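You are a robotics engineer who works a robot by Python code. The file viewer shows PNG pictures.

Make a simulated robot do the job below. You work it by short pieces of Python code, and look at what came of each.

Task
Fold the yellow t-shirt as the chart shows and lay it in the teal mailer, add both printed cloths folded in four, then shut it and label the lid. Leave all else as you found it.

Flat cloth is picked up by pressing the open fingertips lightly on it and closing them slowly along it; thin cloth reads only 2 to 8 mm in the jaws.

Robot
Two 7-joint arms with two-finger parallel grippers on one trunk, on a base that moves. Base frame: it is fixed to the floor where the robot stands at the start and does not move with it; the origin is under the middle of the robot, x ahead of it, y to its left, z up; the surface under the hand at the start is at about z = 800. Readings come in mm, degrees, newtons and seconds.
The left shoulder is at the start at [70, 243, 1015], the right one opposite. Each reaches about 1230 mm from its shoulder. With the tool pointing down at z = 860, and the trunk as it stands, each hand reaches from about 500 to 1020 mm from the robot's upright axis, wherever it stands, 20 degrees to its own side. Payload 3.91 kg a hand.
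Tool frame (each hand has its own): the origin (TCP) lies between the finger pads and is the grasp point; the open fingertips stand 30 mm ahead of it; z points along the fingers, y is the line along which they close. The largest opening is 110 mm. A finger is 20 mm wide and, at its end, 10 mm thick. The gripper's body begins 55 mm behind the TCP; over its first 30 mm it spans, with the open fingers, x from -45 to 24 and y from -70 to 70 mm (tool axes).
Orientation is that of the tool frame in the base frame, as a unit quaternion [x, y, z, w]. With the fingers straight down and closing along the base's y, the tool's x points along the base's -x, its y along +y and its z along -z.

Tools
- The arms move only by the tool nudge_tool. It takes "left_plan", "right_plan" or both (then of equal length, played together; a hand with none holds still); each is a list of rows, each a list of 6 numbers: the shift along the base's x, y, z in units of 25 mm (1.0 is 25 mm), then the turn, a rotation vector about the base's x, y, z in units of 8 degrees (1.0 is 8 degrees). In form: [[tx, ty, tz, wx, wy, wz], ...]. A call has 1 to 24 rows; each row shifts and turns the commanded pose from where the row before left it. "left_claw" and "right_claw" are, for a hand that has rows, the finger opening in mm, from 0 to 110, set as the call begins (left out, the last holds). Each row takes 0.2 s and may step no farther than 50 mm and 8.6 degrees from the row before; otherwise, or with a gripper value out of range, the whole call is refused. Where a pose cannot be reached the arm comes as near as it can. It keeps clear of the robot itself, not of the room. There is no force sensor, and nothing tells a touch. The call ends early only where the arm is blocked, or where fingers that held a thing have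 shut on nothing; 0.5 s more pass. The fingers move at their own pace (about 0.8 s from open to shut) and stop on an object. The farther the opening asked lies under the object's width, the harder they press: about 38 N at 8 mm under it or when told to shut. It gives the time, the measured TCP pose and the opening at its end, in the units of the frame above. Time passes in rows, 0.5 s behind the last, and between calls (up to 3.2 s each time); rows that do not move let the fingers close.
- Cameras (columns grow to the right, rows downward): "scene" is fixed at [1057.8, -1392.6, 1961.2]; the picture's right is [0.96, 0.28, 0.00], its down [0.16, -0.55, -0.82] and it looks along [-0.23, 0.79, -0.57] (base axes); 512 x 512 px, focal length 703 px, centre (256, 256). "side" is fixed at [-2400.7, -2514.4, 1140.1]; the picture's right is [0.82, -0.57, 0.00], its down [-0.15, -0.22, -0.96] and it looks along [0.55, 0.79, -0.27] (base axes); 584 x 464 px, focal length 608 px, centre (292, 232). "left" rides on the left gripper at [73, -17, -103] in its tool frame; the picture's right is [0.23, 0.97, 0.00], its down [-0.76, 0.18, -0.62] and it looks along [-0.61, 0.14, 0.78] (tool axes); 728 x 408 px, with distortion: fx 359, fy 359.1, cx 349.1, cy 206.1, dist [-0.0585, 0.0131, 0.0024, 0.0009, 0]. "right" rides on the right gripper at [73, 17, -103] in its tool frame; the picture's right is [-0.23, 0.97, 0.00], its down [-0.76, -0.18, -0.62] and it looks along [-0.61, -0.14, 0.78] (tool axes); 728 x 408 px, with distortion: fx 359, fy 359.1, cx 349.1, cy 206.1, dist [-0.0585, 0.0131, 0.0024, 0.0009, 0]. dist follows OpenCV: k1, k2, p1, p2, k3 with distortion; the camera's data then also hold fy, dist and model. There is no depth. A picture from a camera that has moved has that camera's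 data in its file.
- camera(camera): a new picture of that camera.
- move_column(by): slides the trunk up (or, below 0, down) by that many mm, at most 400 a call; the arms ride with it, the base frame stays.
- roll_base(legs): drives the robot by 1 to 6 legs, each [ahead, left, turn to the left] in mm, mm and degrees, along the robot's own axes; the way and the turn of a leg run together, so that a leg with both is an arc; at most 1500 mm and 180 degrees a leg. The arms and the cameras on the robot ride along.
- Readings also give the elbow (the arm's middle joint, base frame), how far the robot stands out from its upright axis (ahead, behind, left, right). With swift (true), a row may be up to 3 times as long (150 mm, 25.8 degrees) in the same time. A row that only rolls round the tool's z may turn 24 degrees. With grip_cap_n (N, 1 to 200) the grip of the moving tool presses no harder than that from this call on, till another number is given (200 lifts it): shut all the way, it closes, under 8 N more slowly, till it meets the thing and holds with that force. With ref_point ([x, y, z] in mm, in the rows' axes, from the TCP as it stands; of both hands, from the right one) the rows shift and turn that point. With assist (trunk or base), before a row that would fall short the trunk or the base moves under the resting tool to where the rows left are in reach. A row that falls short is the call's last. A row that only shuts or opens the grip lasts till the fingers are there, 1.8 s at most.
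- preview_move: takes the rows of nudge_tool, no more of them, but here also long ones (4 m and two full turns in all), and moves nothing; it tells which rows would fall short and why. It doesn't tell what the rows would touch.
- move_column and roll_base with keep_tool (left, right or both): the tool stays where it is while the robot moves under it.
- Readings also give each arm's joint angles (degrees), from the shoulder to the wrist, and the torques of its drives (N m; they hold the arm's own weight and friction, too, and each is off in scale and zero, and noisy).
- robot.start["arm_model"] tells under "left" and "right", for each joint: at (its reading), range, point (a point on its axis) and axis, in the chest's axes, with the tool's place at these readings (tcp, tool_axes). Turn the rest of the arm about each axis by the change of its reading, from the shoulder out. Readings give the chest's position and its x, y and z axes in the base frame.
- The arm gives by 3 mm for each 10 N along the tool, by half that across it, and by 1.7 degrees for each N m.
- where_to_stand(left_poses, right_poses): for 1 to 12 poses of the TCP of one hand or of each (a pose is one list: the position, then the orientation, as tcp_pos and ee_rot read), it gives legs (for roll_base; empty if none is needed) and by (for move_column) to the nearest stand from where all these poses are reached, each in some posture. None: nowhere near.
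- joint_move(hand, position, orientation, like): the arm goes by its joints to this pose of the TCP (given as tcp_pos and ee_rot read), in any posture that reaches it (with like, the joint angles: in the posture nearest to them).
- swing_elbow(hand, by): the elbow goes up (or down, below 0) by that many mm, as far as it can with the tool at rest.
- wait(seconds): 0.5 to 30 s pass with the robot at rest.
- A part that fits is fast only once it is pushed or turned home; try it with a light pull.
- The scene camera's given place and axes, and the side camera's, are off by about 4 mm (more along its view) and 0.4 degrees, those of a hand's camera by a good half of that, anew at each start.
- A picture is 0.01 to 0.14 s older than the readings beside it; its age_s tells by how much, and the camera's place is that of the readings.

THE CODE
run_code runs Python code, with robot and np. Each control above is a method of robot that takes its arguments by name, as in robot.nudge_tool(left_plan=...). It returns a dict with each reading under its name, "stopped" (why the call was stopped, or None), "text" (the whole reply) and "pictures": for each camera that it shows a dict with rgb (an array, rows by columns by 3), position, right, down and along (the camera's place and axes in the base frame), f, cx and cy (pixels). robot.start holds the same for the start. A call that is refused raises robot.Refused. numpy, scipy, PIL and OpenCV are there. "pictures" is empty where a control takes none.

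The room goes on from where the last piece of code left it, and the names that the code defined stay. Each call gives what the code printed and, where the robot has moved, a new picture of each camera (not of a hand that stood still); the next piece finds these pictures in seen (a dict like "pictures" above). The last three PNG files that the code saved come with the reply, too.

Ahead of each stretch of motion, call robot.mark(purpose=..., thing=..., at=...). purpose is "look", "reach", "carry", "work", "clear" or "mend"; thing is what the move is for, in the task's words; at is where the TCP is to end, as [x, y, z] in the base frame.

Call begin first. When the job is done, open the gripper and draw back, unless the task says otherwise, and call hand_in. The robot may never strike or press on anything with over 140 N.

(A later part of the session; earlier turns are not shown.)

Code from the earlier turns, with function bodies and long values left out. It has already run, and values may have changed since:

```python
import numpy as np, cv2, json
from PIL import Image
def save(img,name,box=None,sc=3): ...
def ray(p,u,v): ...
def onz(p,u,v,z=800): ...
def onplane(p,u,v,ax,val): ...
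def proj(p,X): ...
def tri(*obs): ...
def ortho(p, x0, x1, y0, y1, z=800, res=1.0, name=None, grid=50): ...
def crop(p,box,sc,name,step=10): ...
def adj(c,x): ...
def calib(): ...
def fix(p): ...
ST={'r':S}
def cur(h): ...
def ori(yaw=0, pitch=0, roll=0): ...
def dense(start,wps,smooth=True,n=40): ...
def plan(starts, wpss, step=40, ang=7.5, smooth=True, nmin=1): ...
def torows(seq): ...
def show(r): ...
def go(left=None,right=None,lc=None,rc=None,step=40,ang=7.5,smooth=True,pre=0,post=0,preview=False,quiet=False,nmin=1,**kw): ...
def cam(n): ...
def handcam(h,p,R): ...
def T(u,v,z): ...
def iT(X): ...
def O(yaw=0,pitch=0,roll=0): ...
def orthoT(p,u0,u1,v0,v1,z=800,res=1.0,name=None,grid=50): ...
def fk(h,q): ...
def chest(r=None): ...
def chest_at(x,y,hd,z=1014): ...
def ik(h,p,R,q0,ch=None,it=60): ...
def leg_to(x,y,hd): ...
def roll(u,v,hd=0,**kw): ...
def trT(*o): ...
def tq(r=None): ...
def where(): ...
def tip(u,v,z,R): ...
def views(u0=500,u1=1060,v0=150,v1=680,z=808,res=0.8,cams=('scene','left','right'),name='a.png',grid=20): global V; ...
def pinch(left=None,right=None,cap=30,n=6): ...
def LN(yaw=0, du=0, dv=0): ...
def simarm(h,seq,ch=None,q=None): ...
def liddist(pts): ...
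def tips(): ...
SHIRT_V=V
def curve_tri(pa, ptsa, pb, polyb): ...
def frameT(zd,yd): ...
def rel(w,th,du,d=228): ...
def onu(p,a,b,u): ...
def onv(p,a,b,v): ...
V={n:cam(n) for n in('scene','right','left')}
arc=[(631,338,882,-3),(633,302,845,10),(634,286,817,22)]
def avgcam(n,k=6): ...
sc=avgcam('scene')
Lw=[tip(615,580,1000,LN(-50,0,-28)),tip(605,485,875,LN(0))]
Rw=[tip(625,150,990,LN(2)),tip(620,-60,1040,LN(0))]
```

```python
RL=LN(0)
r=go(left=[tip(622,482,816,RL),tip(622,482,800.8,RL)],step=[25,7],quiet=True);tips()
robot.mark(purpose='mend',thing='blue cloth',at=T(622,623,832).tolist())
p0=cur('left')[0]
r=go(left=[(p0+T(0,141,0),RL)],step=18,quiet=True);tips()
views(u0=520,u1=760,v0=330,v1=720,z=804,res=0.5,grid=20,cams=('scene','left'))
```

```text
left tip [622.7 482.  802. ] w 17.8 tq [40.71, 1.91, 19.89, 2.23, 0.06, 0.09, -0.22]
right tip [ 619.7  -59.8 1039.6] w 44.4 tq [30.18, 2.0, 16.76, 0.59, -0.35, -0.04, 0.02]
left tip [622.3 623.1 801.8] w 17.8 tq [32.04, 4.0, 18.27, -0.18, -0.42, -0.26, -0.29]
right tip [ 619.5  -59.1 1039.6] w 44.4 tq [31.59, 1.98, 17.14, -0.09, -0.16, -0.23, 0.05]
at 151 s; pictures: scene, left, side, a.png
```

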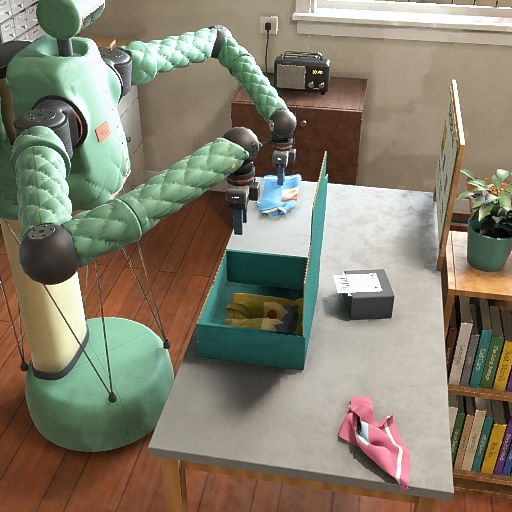

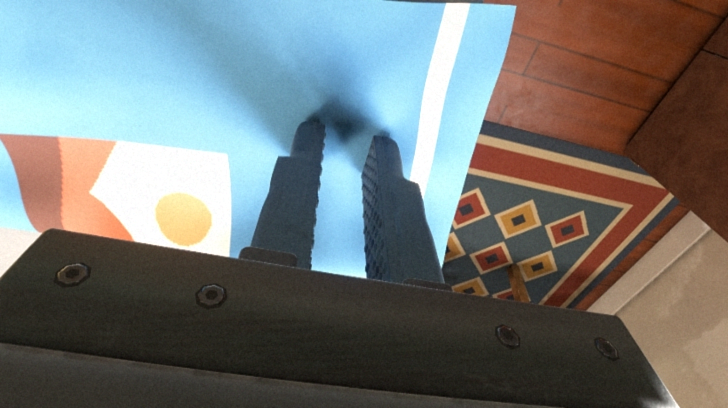

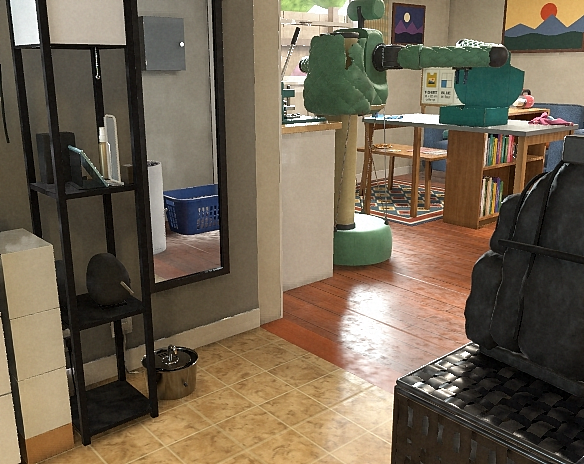

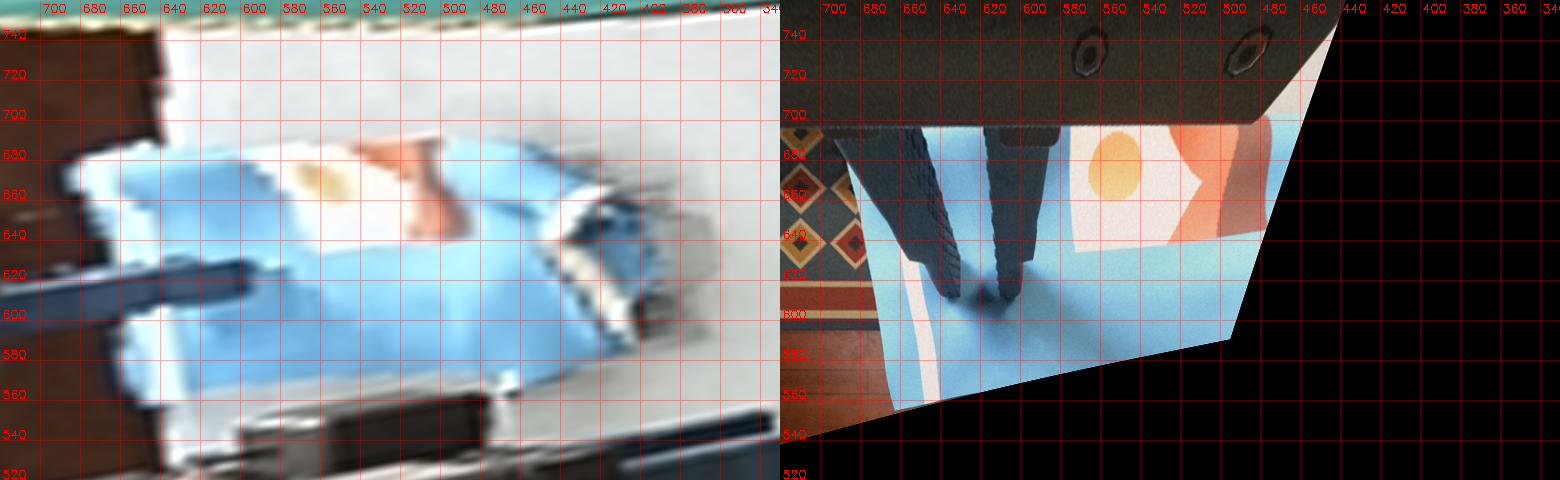

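```python
Lw=[tip(622,626,835,LN(0,0,-6)),tip(624,690,850,LN(0,0,-50)),tip(626,708,800,LN(0,0,-85))]
rr=go(left=Lw+[tip(626,653,800,LN(0,0,-85))],step=25,preview=True)
robot.mark(purpose='reach',thing='blue cloth',at=tip(626,653,801,LN(0,0,-85))[0].tolist())
if 'every row is in reach' in rr['text']:
    r=go(left=Lw[:1],step=20,quiet=True) if False else None
    r=go(left=Lw,step=25,lc=54,pre=0);tips()
V={n:cam(n) for n in('scene','left')}
crop(V['left'],(200,0,520,220),4,'a.png',10)
```

```text
15 rows; every row is in reach
12 rows
left [547.5, 797.8, 799.8] [-0.042, 0.736, -0.675, 0.034] w 54.0 J [22.7, 73.0, -49.3, 92.6, 163.9, -72.4, -23.4] elb [71.0, 1035.0, 1034.0]
right [622.4, 6.1, 1070.1] [-0.052, 0.999, 0.002, 0.0] w 44.4 J [89.2, 68.3, -80.5, 126.2, 94.8, -96.8, 58.2] elb [365.0, -426.0, 1198.0]
t 156.3 stopped None base [-14.2, 274.5, 6.2] chest [-5.4, 272.2, 1194.5]
left tip [626.7 707.4 797.2] w 54.0 tq [27.8, 29.5, 23.62, 3.17, 0.84, -0.21, -0.26]
right tip [ 619.7  -57.8 1040.1] w 44.4 tq [31.47, 2.62, 16.94, 0.65, -0.15, -0.14, 0.02]
a.png box (200, 0, 520, 220) scale 4
at 156 s; pictures: scene, left, side, a.png
```

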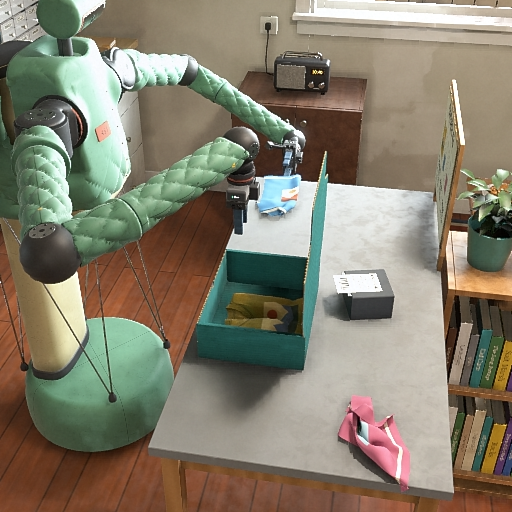

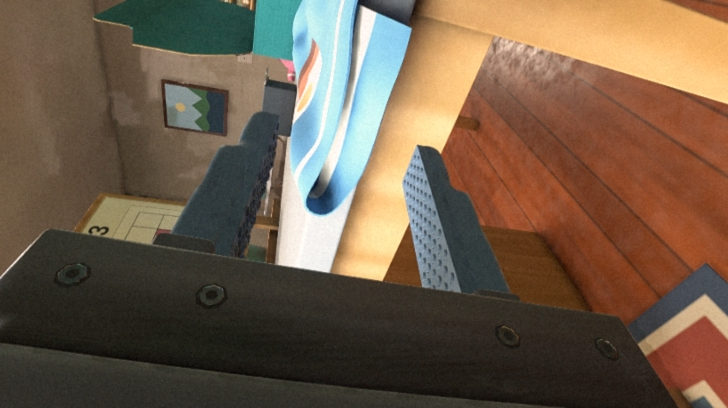

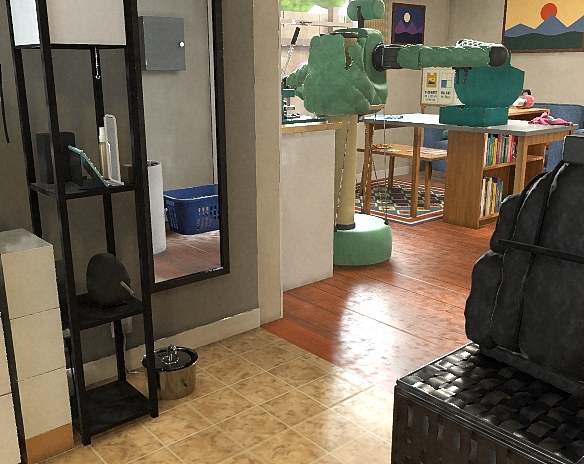

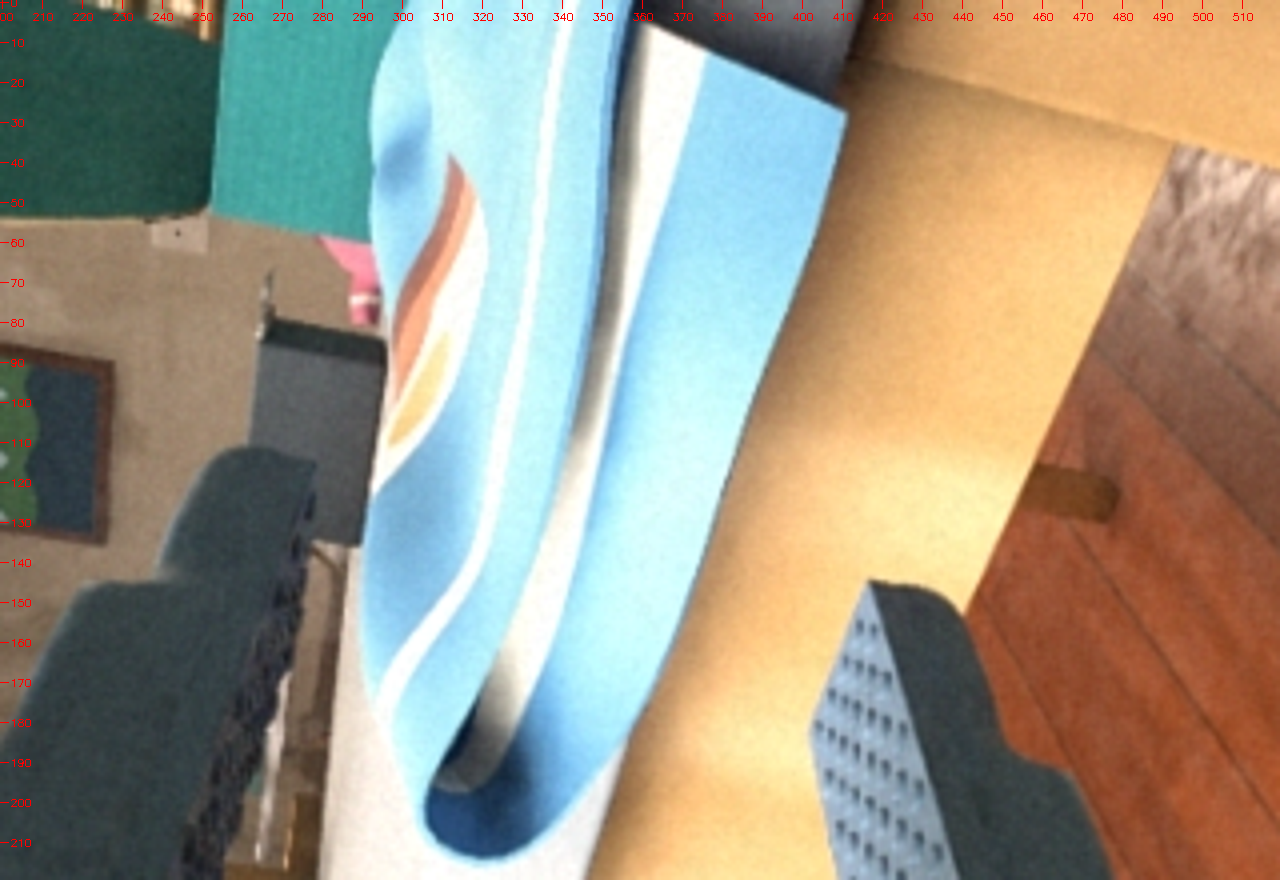

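```python
for px in[(411,28),(398,75),(385,112),(375,142)]:
    print(px,[onv(V['left'],*px,v).round().tolist() for v in(655,665,675)])
print('top edge',[onv(V['left'],*px,674).round().tolist() for px in[(352,30),(347,90),(338,130)]])
print('table edge low',[onv(V['left'],*px,649).round().tolist() for px in[(347,218),(412,10),(334,272)]])
```

```text
(411, 28) [[584.0, 655.0, 772.0], [582.0, 665.0, 775.0], [581.0, 675.0, 778.0]]
(398, 75) [[608.0, 655.0, 771.0], [605.0, 665.0, 774.0], [601.0, 675.0, 777.0]]
(385, 112) [[629.0, 655.0, 772.0], [625.0, 665.0, 775.0], [620.0, 675.0, 777.0]]
(375, 142) [[648.0, 655.0, 772.0], [643.0, 665.0, 775.0], [638.0, 675.0, 778.0]]
top edge [[587.0, 674.0, 802.0], [614.0, 674.0, 798.0], [635.0, 674.0, 798.0]]
table edge low [[714.0, 649.0, 772.0], [577.0, 649.0, 773.0], [773.0, 649.0, 769.0]]
at 156 s; pictures: none, as the robot has not moved
```

```python
RL=LN(0,0,-85)
r=go(left=[tip(626,700,796,RL),tip(626,655,796,RL)],step=[4,16],lc=72,quiet=True);tips()
robot.mark(purpose='work',thing='blue cloth',at=tip(626,655,802,RL)[0].tolist())
r=go(left=[tip(626,655,802,RL)],nmin=2,post=4,lc=0,grip_cap_n=30,quiet=True);tips()
```

```text
left tip [626.3 655.  796.8] w 72.0 tq [27.34, 28.06, 23.46, 4.31, 0.87, -0.21, -0.2]
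right tip [ 619.8  -58.  1039.9] w 44.4 tq [31.27, 2.97, 16.9, 0.67, -0.17, -0.23, 0.0]
left tip [625.8 654.8 801.5] w 13.2 tq [26.88, 28.27, 22.83, 4.25, 0.88, -0.15, -0.16]
right tip [ 619.7  -58.2 1040. ] w 44.4 tq [30.92, 2.68, 17.12, 0.39, -0.23, -0.13, 0.04]
at 160 s; pictures: scene, left, side
```

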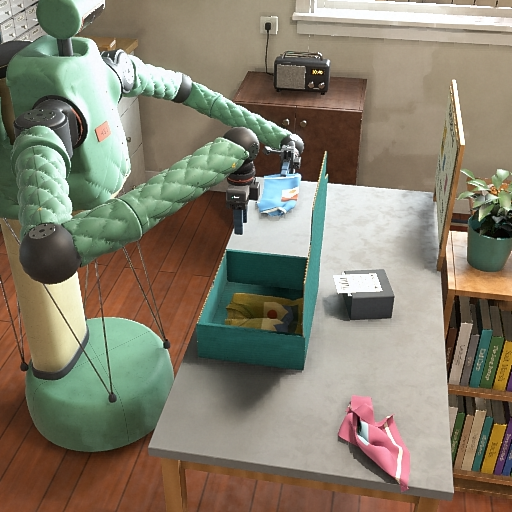

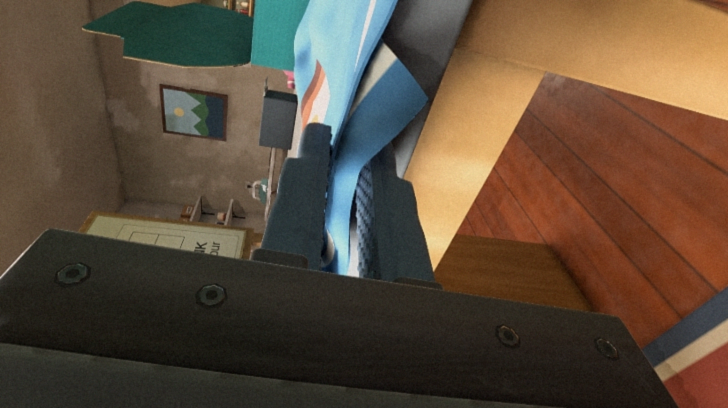

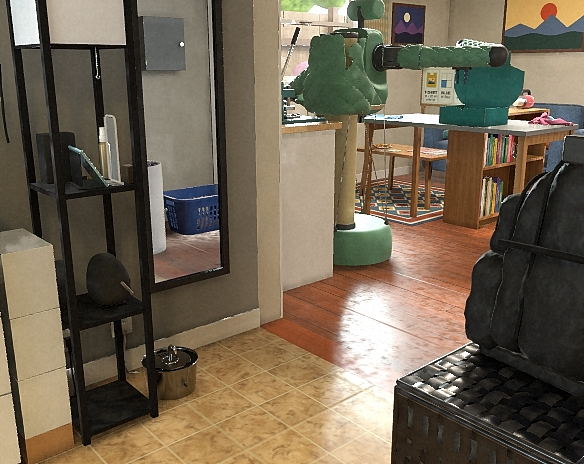

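```python
Lw=[tip(626,655,803,RL),tip(626,648,860,LN(0,0,-68)),tip(640,590,985,LN(0,0,-35)),tip(670,520,1130,LN(0,0,-5))]
robot.mark(purpose='carry',thing='blue cloth',at=Lw[-1][0].tolist())
r=go(left=Lw,step=[0.8,22,35,35],grip_cap_n=200);tips()
V={n:cam(n) for n in('scene','left','side','right')}
crop(V['scene'],(250,90,330,210),8,'a.png',10)
crop(V['side'],(370,45,430,120),12,'b.png',10)
```

```text
15 rows
left [613.0, 588.6, 1159.0] [-0.051, 0.998, -0.044, 0.003] w 3.4 J [72.1, 50.8, -48.4, 118.5, 94.9, -114.7, 65.0] elb [341.0, 955.0, 1107.0]
right [622.5, 4.1, 1069.5] [-0.051, 0.999, 0.003, 0.0] w 44.4 J [89.3, 68.4, -80.4, 126.4, 94.9, -96.9, 58.3] elb [364.1, -427.0, 1198.0]
t 163.8 stopped None base [-14.2, 274.4, 6.2] chest [-3.3, 270.3, 1193.9]
left tip [ 670.3  519.8 1129.1] w 3.4 tq [45.96, 5.24, 21.88, -1.1, -0.17, 0.15, -0.29]
right tip [ 619.6  -59.7 1039.5] w 44.4 tq [31.12, 2.93, 16.88, 0.81, -0.23, -0.16, 0.03]
a.png box (250, 90, 330, 210) scale 8
b.png box (370, 45, 430, 120) scale 12
at 164 s; pictures: scene, left, side, a.png, b.png
```

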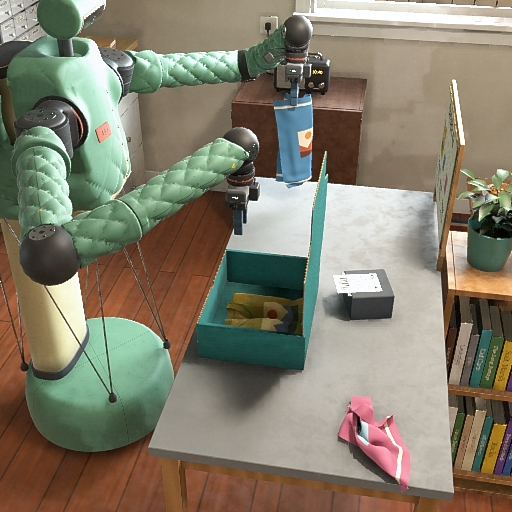

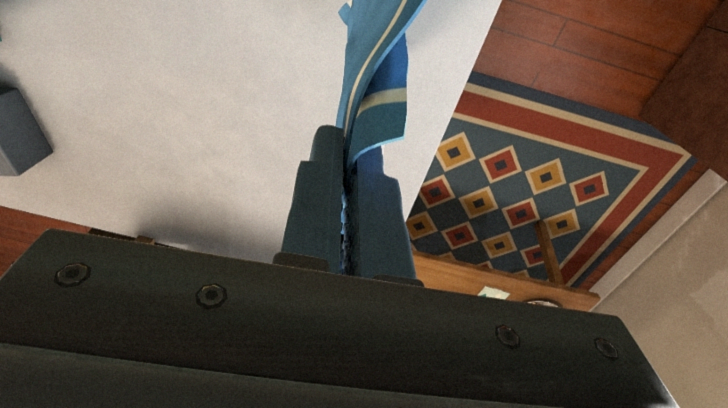

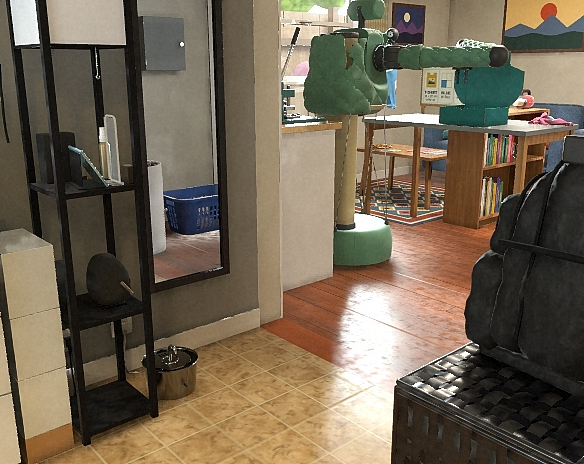

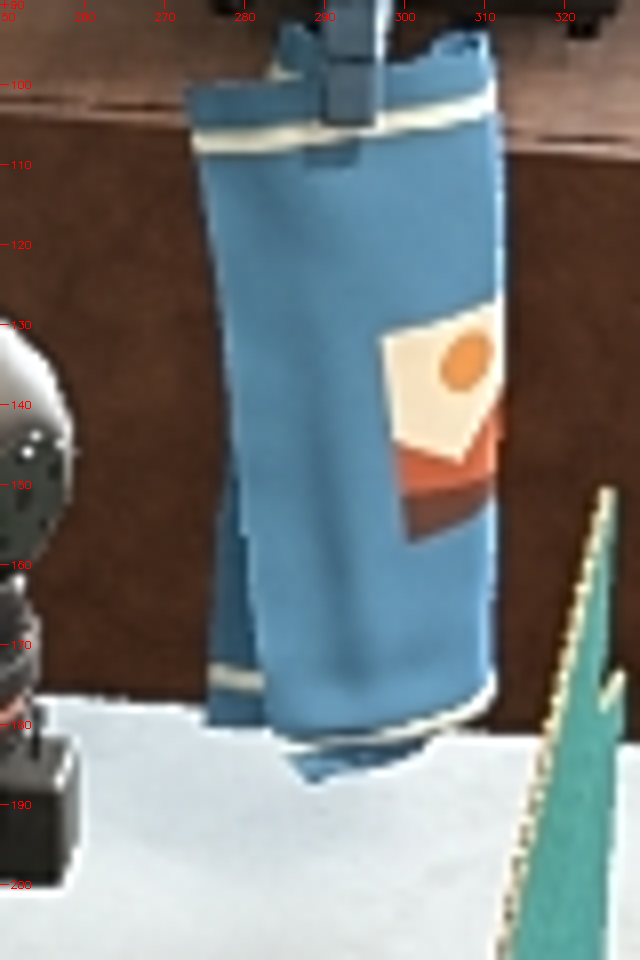

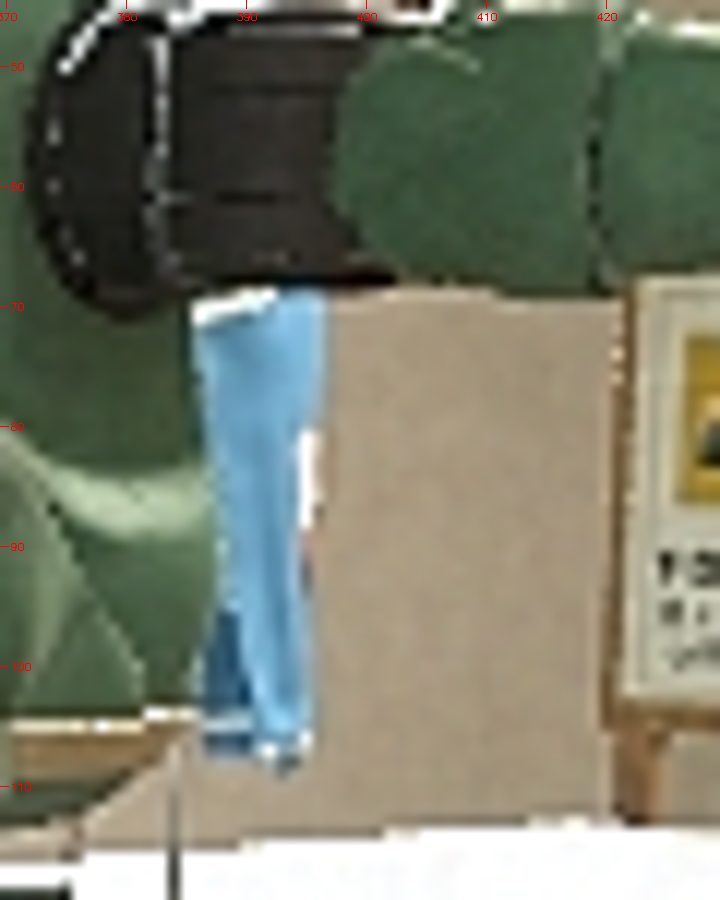

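```python
robot.mark(purpose='carry',thing='blue cloth',at=T(670,120,1160).tolist())
r=robot.swing_elbow(hand='left',by=170);ST['r']=r;show(r)
roll(15,-125,0);tips()
pl=cam('left');pr=cam('right')
for px in[(315,131),(300,170)]: pass
Image.fromarray(np.hstack([orthoT(pl,520,860,-300,60,830,0.6,None,20),orthoT(pr,520,860,-300,60,830,0.6,None,20)])).save('a.png')
print('shirt sun',trT((SHIRT_V['left'],299,108),(SHIRT_V['scene'],271.5,314)))
```

```text
left [613.2, 588.7, 1159.2] [-0.051, 0.998, -0.044, 0.002] w 3.4 J [104.2, 58.3, -88.4, 118.3, 105.1, -93.8, 61.1] elb [290.0, 988.0, 1273.0]
right [622.4, 3.9, 1069.6] [-0.051, 0.999, 0.003, 0.0] w 44.4 J [90.2, 68.4, -81.4, 126.3, 95.0, -96.5, 58.2] elb [364.0, -427.0, 1201.0]
t 166.1 stopped None base [-14.2, 274.4, 6.2] chest [-4.2, 270.1, 1193.9]
left [654.8, 185.4, 1159.0] [-0.046, 0.998, -0.044, 0.003] w 3.4 J [104.1, 58.4, -88.3, 118.4, 105.1, -93.8, 61.1] elb [335.0, 587.0, 1272.0]
right [658.2, -399.4, 1070.6] [-0.047, 0.999, 0.002, 0.0] w 44.4 J [90.2, 68.4, -81.4, 126.4, 95.0, -96.6, 58.3] elb [397.0, -829.0, 1201.0]
t 169.0 stopped None base [28.0, -132.5, 5.5] chest [34.8, -127.7, 1194.0]
left tip [ 670.4  114.5 1129.1] w 3.4 tq [44.35, -5.83, 24.36, -3.19, -0.14, 0.07, -0.24]
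right tip [ 613.7 -464.8 1040.6] w 44.4 tq [30.32, 2.24, 16.7, 0.5, -0.36, -0.14, 0.07]
shirt sun (array([ 707.3, -119.1,  824.9]), [1.7, 1.7])
at 169 s; pictures: scene, right, left, side, a.png
```

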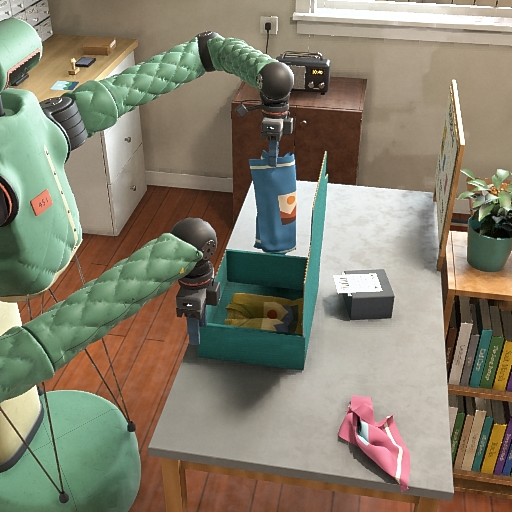

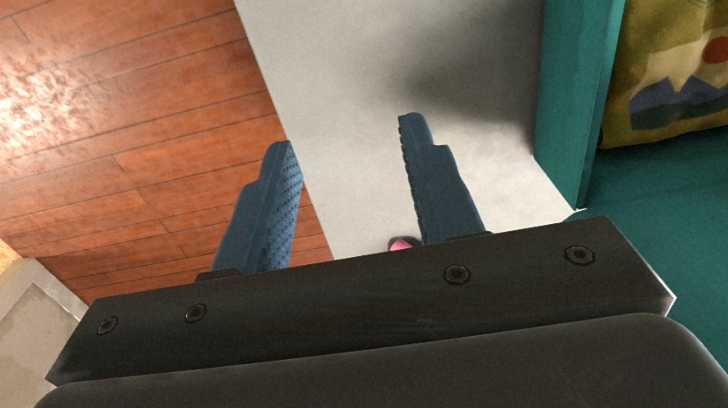

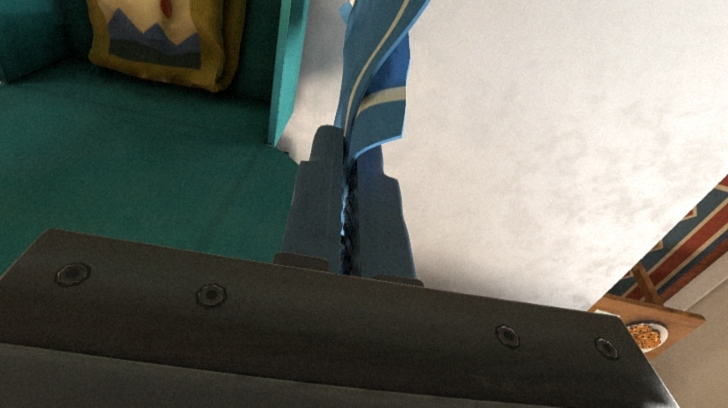

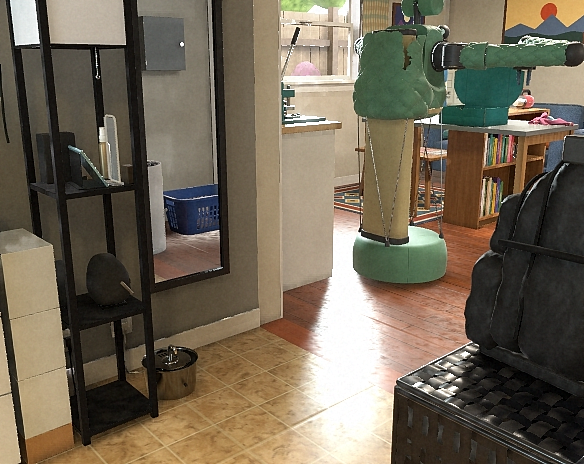

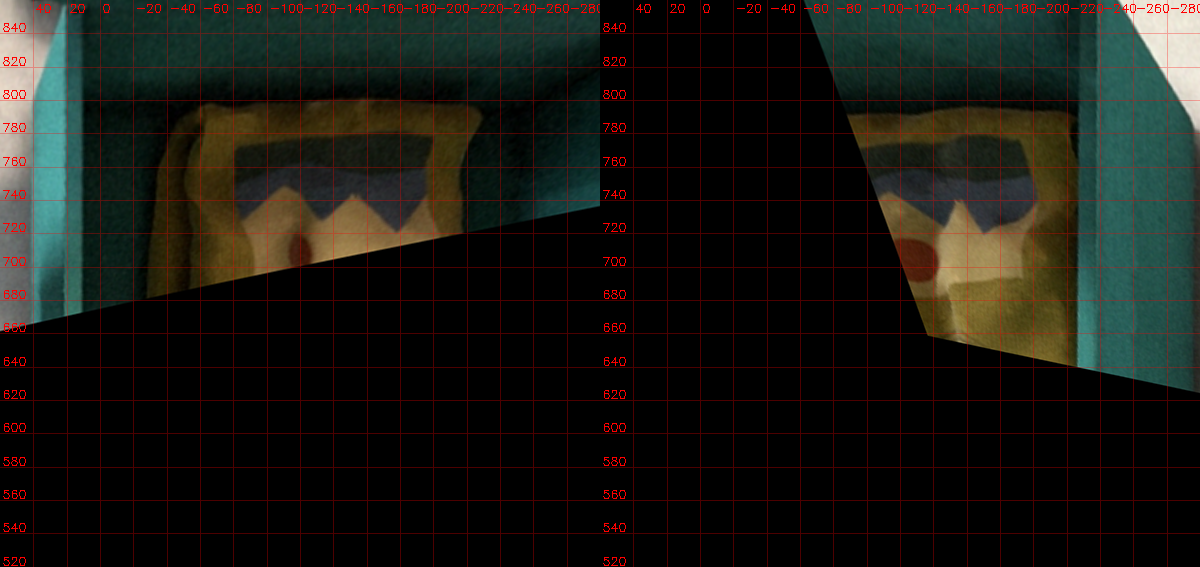

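```python
arc=[(690,45,1105,-2),(697,-60,1045,2),(697,-170,985,5),(697,-245,945,6),(697,-280,935,6)]
Lw=[tip(u,v,z,LN(0,0,d)) for u,v,z,d in arc]
Rw=[tip(630,-520,1040,LN(2)),tip(680,-580,1030,LN(6)),tip(750,-610,1010,LN(12)),tip(810,-615,990,LN(17)),tip(840,-612,985,LN(20))]
seq=plan({h:cur(h) for h in('left','right')},{'left':Lw,'right':Rw})
for h in seq:
    o=simarm(h,seq[h]);print(h,[round(liddist(x[2])) for x in o],o[-1][0])
rr=go(left=Lw,right=Rw,step=[30,28,26,22,16],preview=True)
if 'every row is in reach' in rr['text']:
    robot.mark(purpose='work',thing='blue cloth',at=Lw[-1][0].tolist())
    r=go(left=Lw,right=Rw,step=[30,28,26,22,16]);tips()
views(u0=520,u1=860,v0=-320,v1=60,z=835,res=0.6,grid=20,cams=('scene','left'))
```

```text
left [210, 181, 159, 144, 131, 120, 112, 107, 106, 106, 106, 106, 108] [ 93.5  12.4 -98.5  97.7  92.  -87.9  85.4]
right [255, 261, 266, 269, 270, 270, 269, 267, 264, 259, 253, 251, 248] [ 86.6  59.  -84.2  88.6  88.3 -92.8   8.9]
19 rows; every row is in reach
19 rows
left [723.3, -212.8, 964.8] [-0.05, 0.997, 0.051, -0.003] w 3.4 J [93.7, 13.0, -97.9, 99.5, 91.6, -87.9, 86.6] elb [597.0, 254.0, 1227.0]
right [899.4, -524.8, 1013.7] [-0.224, 0.975, 0.001, -0.001] w 44.4 J [86.4, 60.0, -83.1, 90.6, 87.8, -93.6, 10.0] elb [462.0, -783.0, 1183.0]
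t 176.7 stopped None base [28.0, -132.2, 5.5] chest [38.7, -132.7, 1196.5]
left tip [ 697.6 -283.   935. ] w 3.4 tq [59.61, 0.41, 26.71, -1.8, -0.08, -0.02, -0.23]
right tip [ 840.6 -614.4  983.7] w 44.4 tq [42.78, 4.9, 19.32, 2.5, -0.27, -0.17, 0.08]
at 177 s; pictures: scene, right, left, side, a.png
```

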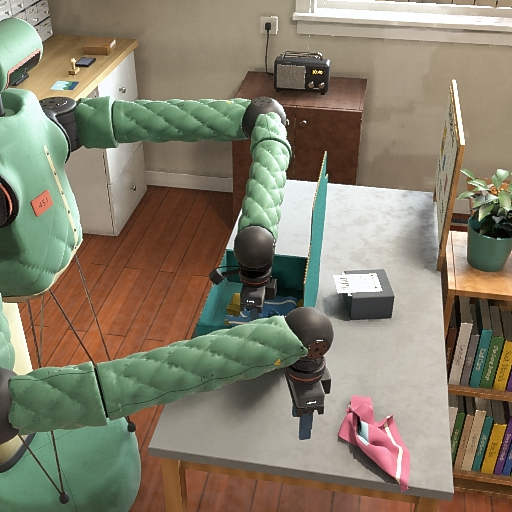

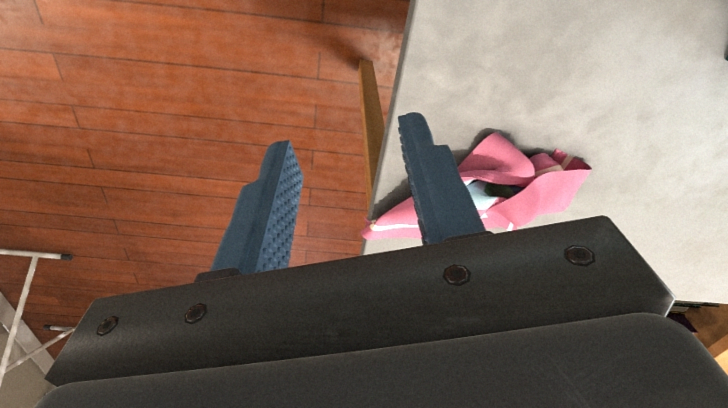

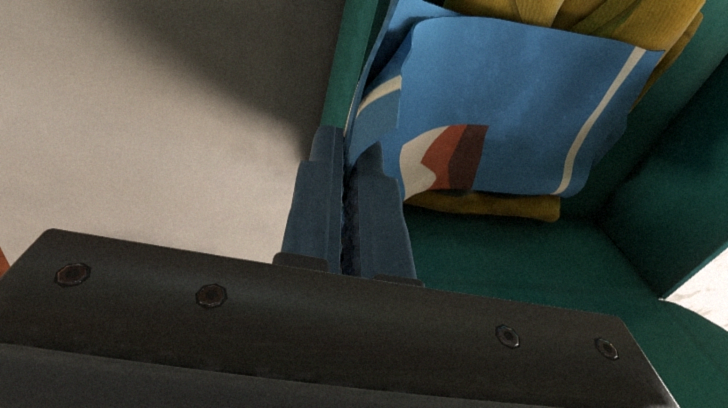

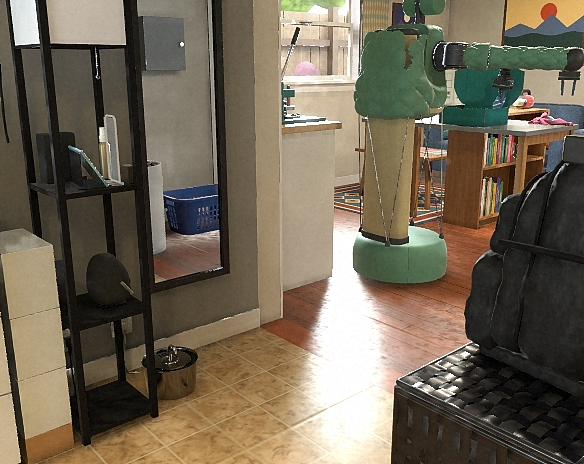

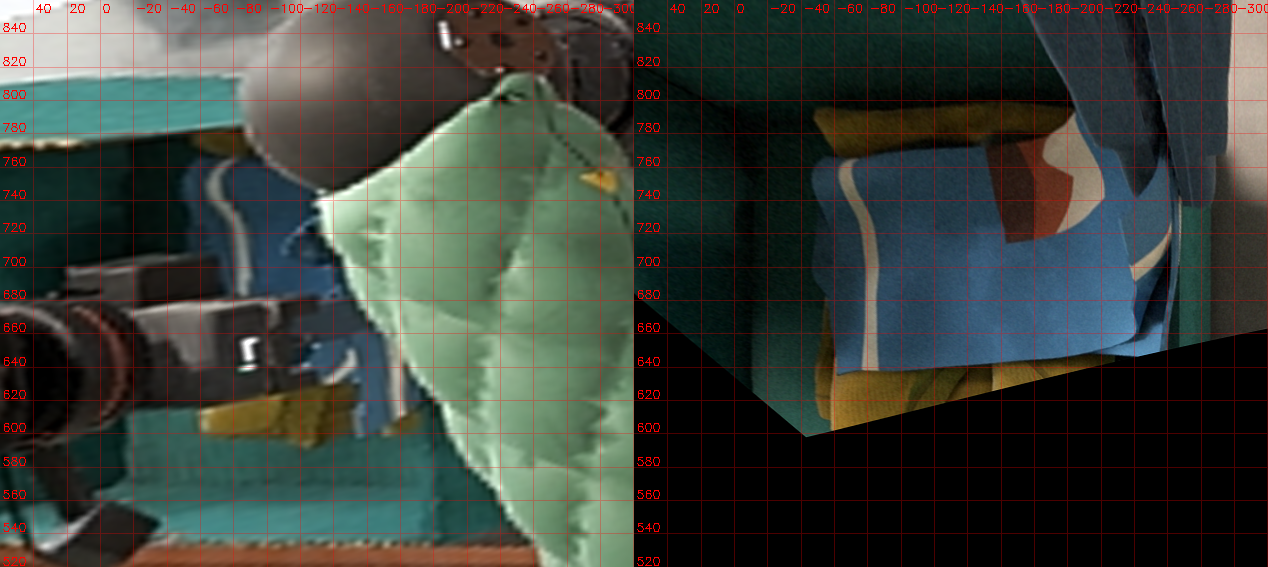

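```python
arc=[(697,-255,935,0),(697,-198,950,-10),(696,-130,925,-20),(695,-82,866,-28)]
Lw=[tip(u,v,z,LN(0,0,d)) for u,v,z,d in arc]
robot.mark(purpose='work',thing='blue cloth',at=Lw[-1][0].tolist())
r=go(left=Lw,step=22,ang=5);tips()
views(u0=520,u1=860,v0=-320,v1=60,z=842,res=0.6,grid=20,cams=('scene','left'))
```

```text
12 rows
left [697.4, 4.7, 892.8] [-0.052, 0.97, -0.239, 0.012] w 3.4 J [78.5, 46.8, -90.5, 115.5, 89.3, -59.4, 66.5] elb [426.0, 522.0, 1115.0]
right [899.2, -524.5, 1014.1] [-0.223, 0.975, 0.0, -0.001] w 44.4 J [86.7, 60.0, -83.5, 90.3, 88.1, -93.4, 9.7] elb [461.0, -784.0, 1182.0]
t 179.5 stopped None base [28.0, -132.3, 5.5] chest [37.4, -129.1, 1194.4]
left tip [694.2 -80.9 866.2] w 3.4 tq [49.93, 1.29, 24.8, 2.16, 0.03, 0.49, -0.3]
right tip [ 840.5 -614.2  984.1] w 44.4 tq [41.76, 5.0, 19.3, 1.97, -0.19, -0.11, -0.01]
at 180 s; pictures: scene, left, side, a.png
```

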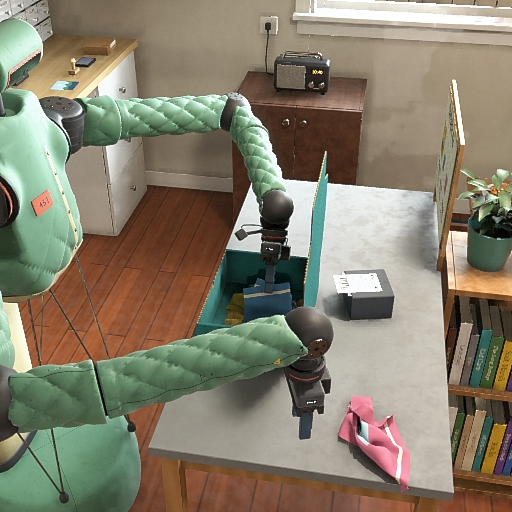

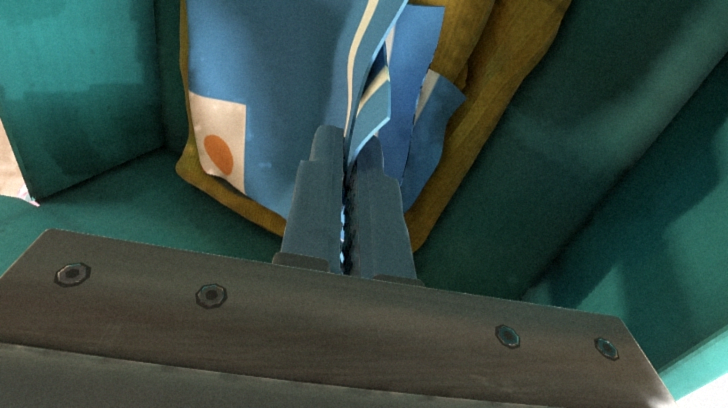

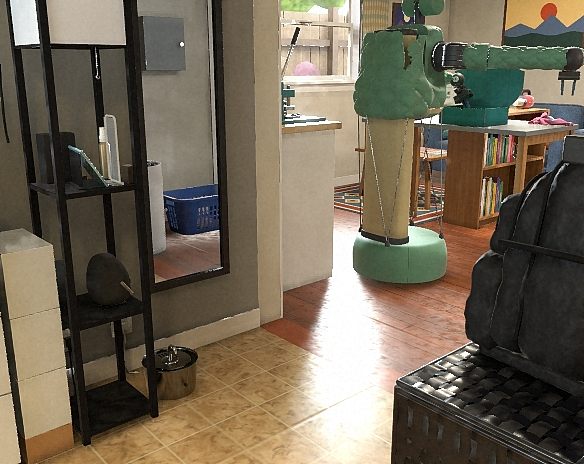

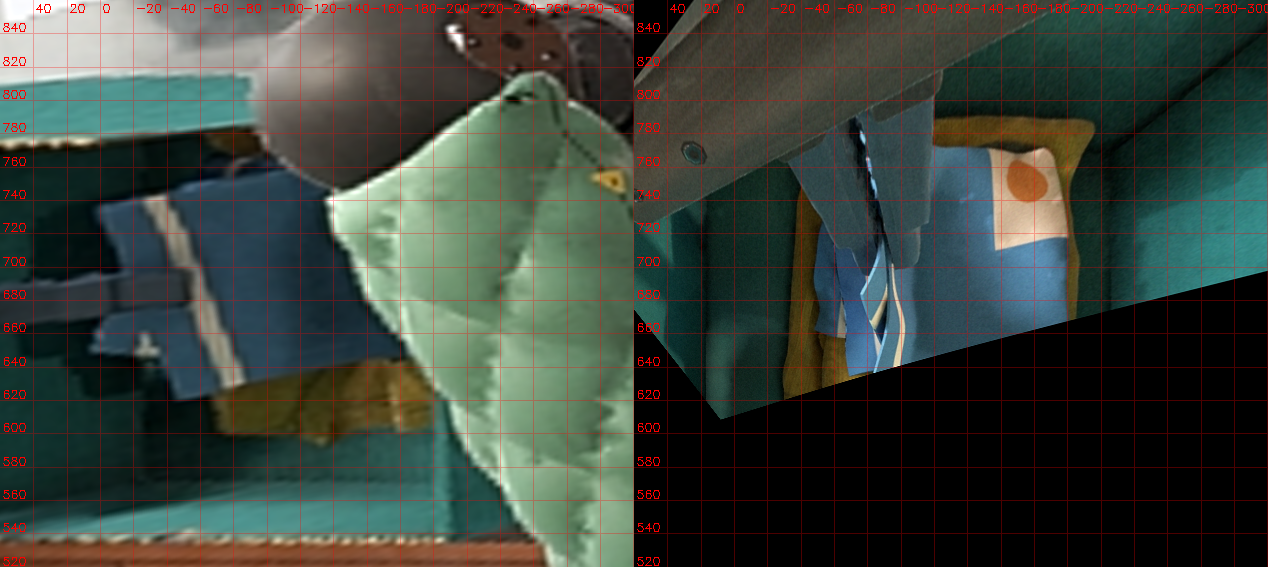

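```python
RL=LN(0,0,-28)
robot.mark(purpose='clear',thing='blue cloth',at=tip(650,-30,980,LN(0,0,-20))[0].tolist())
r=go(left=[tip(695,-76,872,RL)],lc=34,nmin=3,quiet=True)
r=go(left=[tip(693,-50,905,RL),tip(640,-20,985,LN(-15,0,-22))],step=[16,30]);tips()
views(u0=520,u1=860,v0=-320,v1=60,z=842,res=0.6,grid=20,cams=('scene','left'))
pr=cam('right');crop(pr,(340,110,620,250),5,'b.png',10)
print('pink corner',trT((pr,362,236),(V['scene'],402,491)),trT((pr,362,236),(V['scene'],408,488)))
```

```text
6 rows
left [636.9, 57.3, 1012.8] [0.081, 0.978, -0.187, 0.034] w 34.4 J [88.4, 54.2, -87.8, 125.1, 96.6, -70.4, 54.8] elb [378.0, 567.0, 1184.0]
right [899.0, -524.6, 1014.1] [-0.224, 0.975, 0.0, -0.001] w 44.4 J [86.9, 60.0, -83.4, 90.3, 88.2, -93.6, 9.6] elb [461.0, -783.0, 1180.0]
t 182.7 stopped None base [28.0, -132.2, 5.5] chest [36.7, -129.3, 1191.8]
left tip [639.4 -19.7 985. ] w 34.4 tq [44.44, 0.06, 24.57, -2.06, 0.03, 0.33, -0.33]
right tip [ 840.3 -614.2  984.1] w 44.4 tq [42.35, 3.75, 19.16, 1.99, -0.24, -0.1, 0.0]
b.png box (340, 110, 620, 250) scale 5
pink corner (array([1046.3, -578.8,  806.9]), [6.3, 6.3]) (array([1054.8, -574. ,  804.3]), [0.4, 0.4])
at 183 s; pictures: scene, left, side, a.png, b.png
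```

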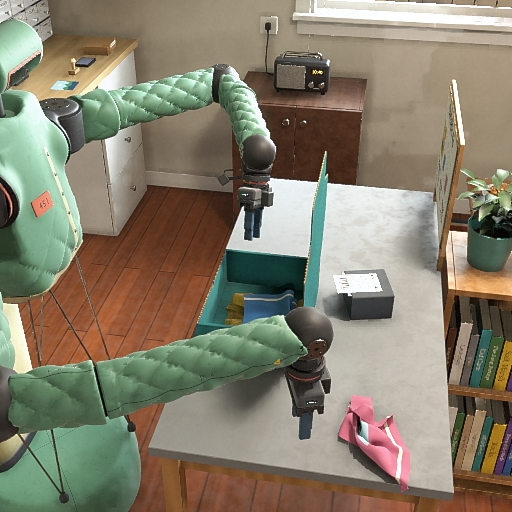

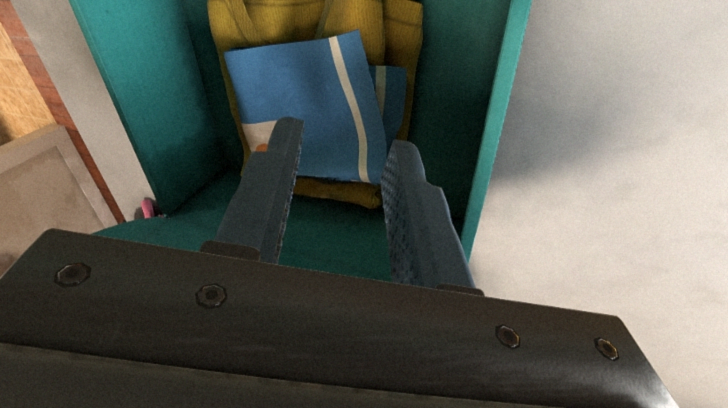

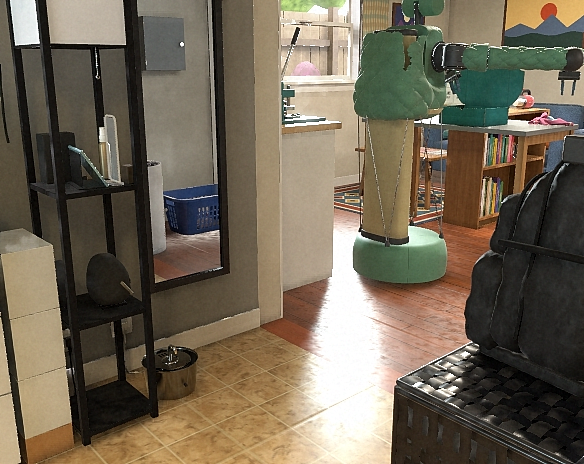

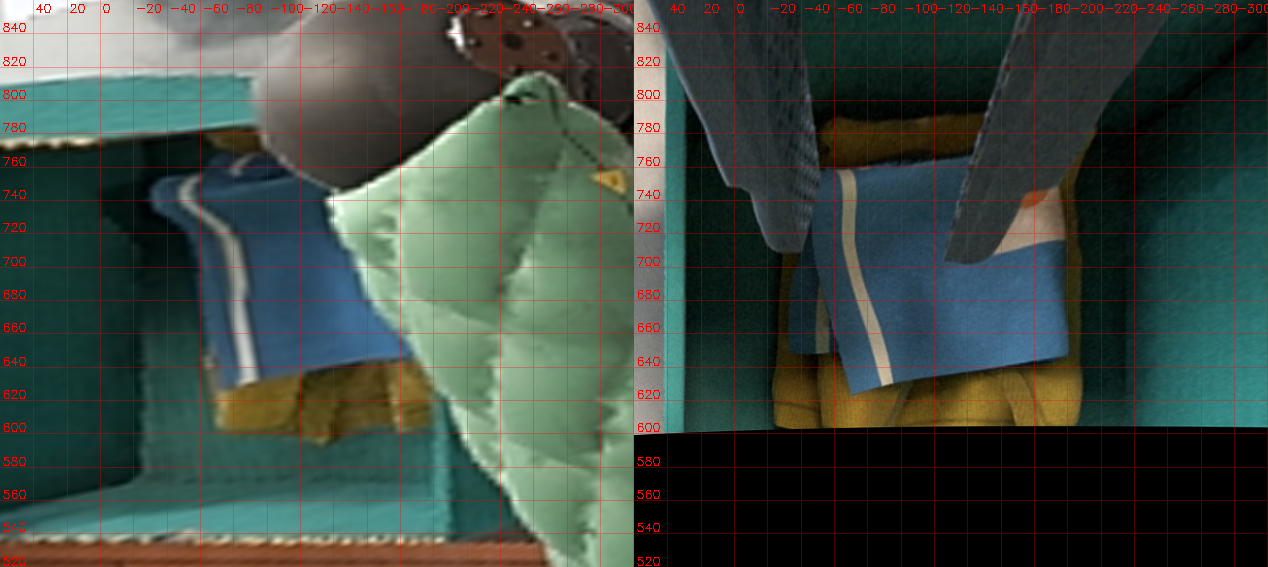

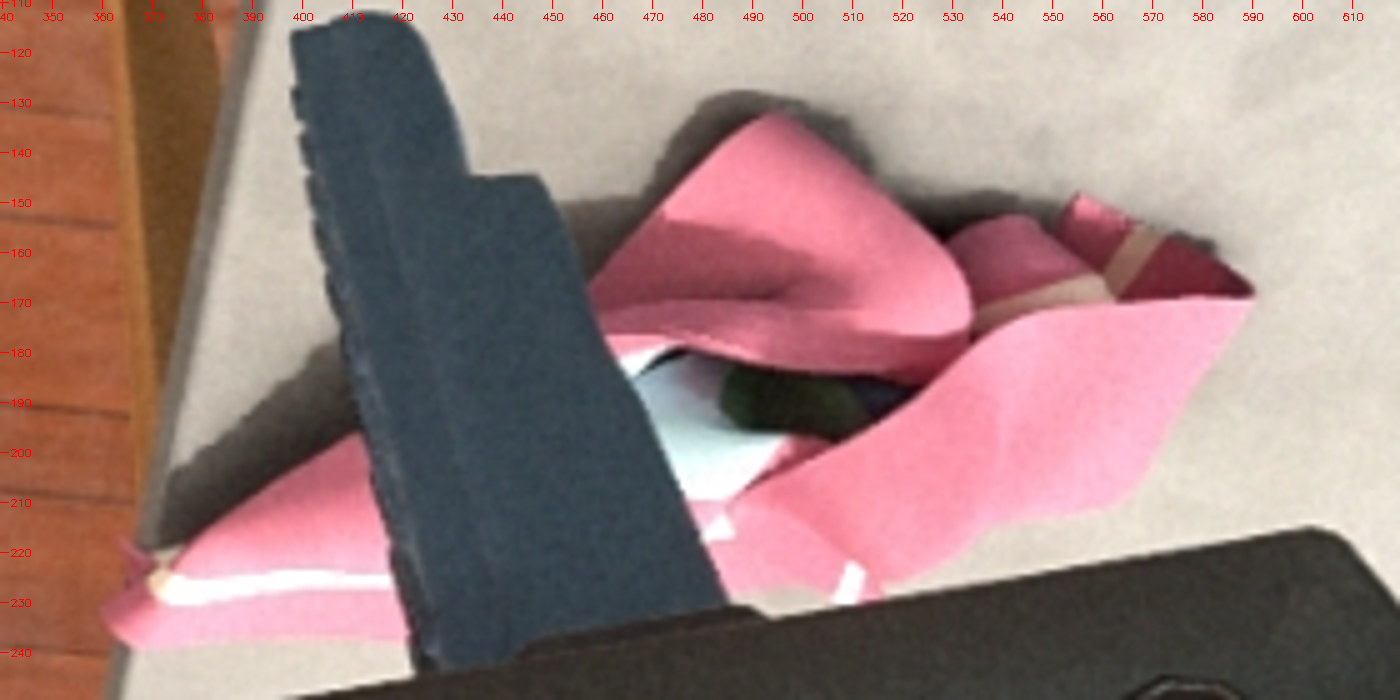

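```python
PK0=pr
Rw=[tip(900,-540,945,LN(15)),tip(975,-450,900,LN(10))]
Lw=[tip(630,90,1030,LN(-52,0,-36)),tip(620,200,1060,LN(-90,0,-50))]
seq=plan({h:cur(h) for h in('left','right')},{'left':Lw,'right':Rw})
o=simarm('right',seq['right']);print([round(liddist(x[2])) for x in o],o[-1][0])
robot.mark(purpose='reach',thing='pink cloth',at=T(1020,-415,840).tolist())
r=go(left=Lw,right=Rw,lc=46,rc=40);tips()
V={n:cam(n) for n in('scene','right')}
crop(V['right'],(120,0,620,260),2.8,'a.png',20)
crop(V['scene'],(330,385,425,495),10,'c.png',10)
```

```text
[249, 236, 224, 212, 200, 190, 181, 171, 162, 153, 143, 133] [ 83.   37.2 -85.7  69.   84.8 -88.1  21.2]
11 rows
left [594.8, 286.3, 1078.2] [0.606, 0.673, -0.284, 0.314] w 46.4 J [74.3, 82.6, -71.6, 120.0, 131.8, -64.4, -61.4] elb [126.0, 658.0, 1178.0]
right [1015.6, -346.1, 930.7] [-0.139, 0.99, -0.001, 0.001] w 40.4 J [83.4, 38.4, -85.8, 71.2, 84.8, -87.9, 22.0] elb [590.0, -627.0, 1146.0]
t 186.0 stopped None base [28.0, -132.2, 5.5] chest [36.4, -125.9, 1193.8]
left tip [ 621.1  200.6 1059. ] w 46.4 tq [28.43, 7.59, 25.06, -0.82, 0.49, 0.38, -0.33]
right tip [ 974.7 -448.7  900.7] w 40.4 tq [55.09, 5.06, 17.96, 3.24, -0.2, -0.16, 0.02]
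a.png box (120, 0, 620, 260) scale 2.8
c.png box (330, 385, 425, 495) scale 10
at 186 s; pictures: scene, right, left, side, a.png, c.png
```

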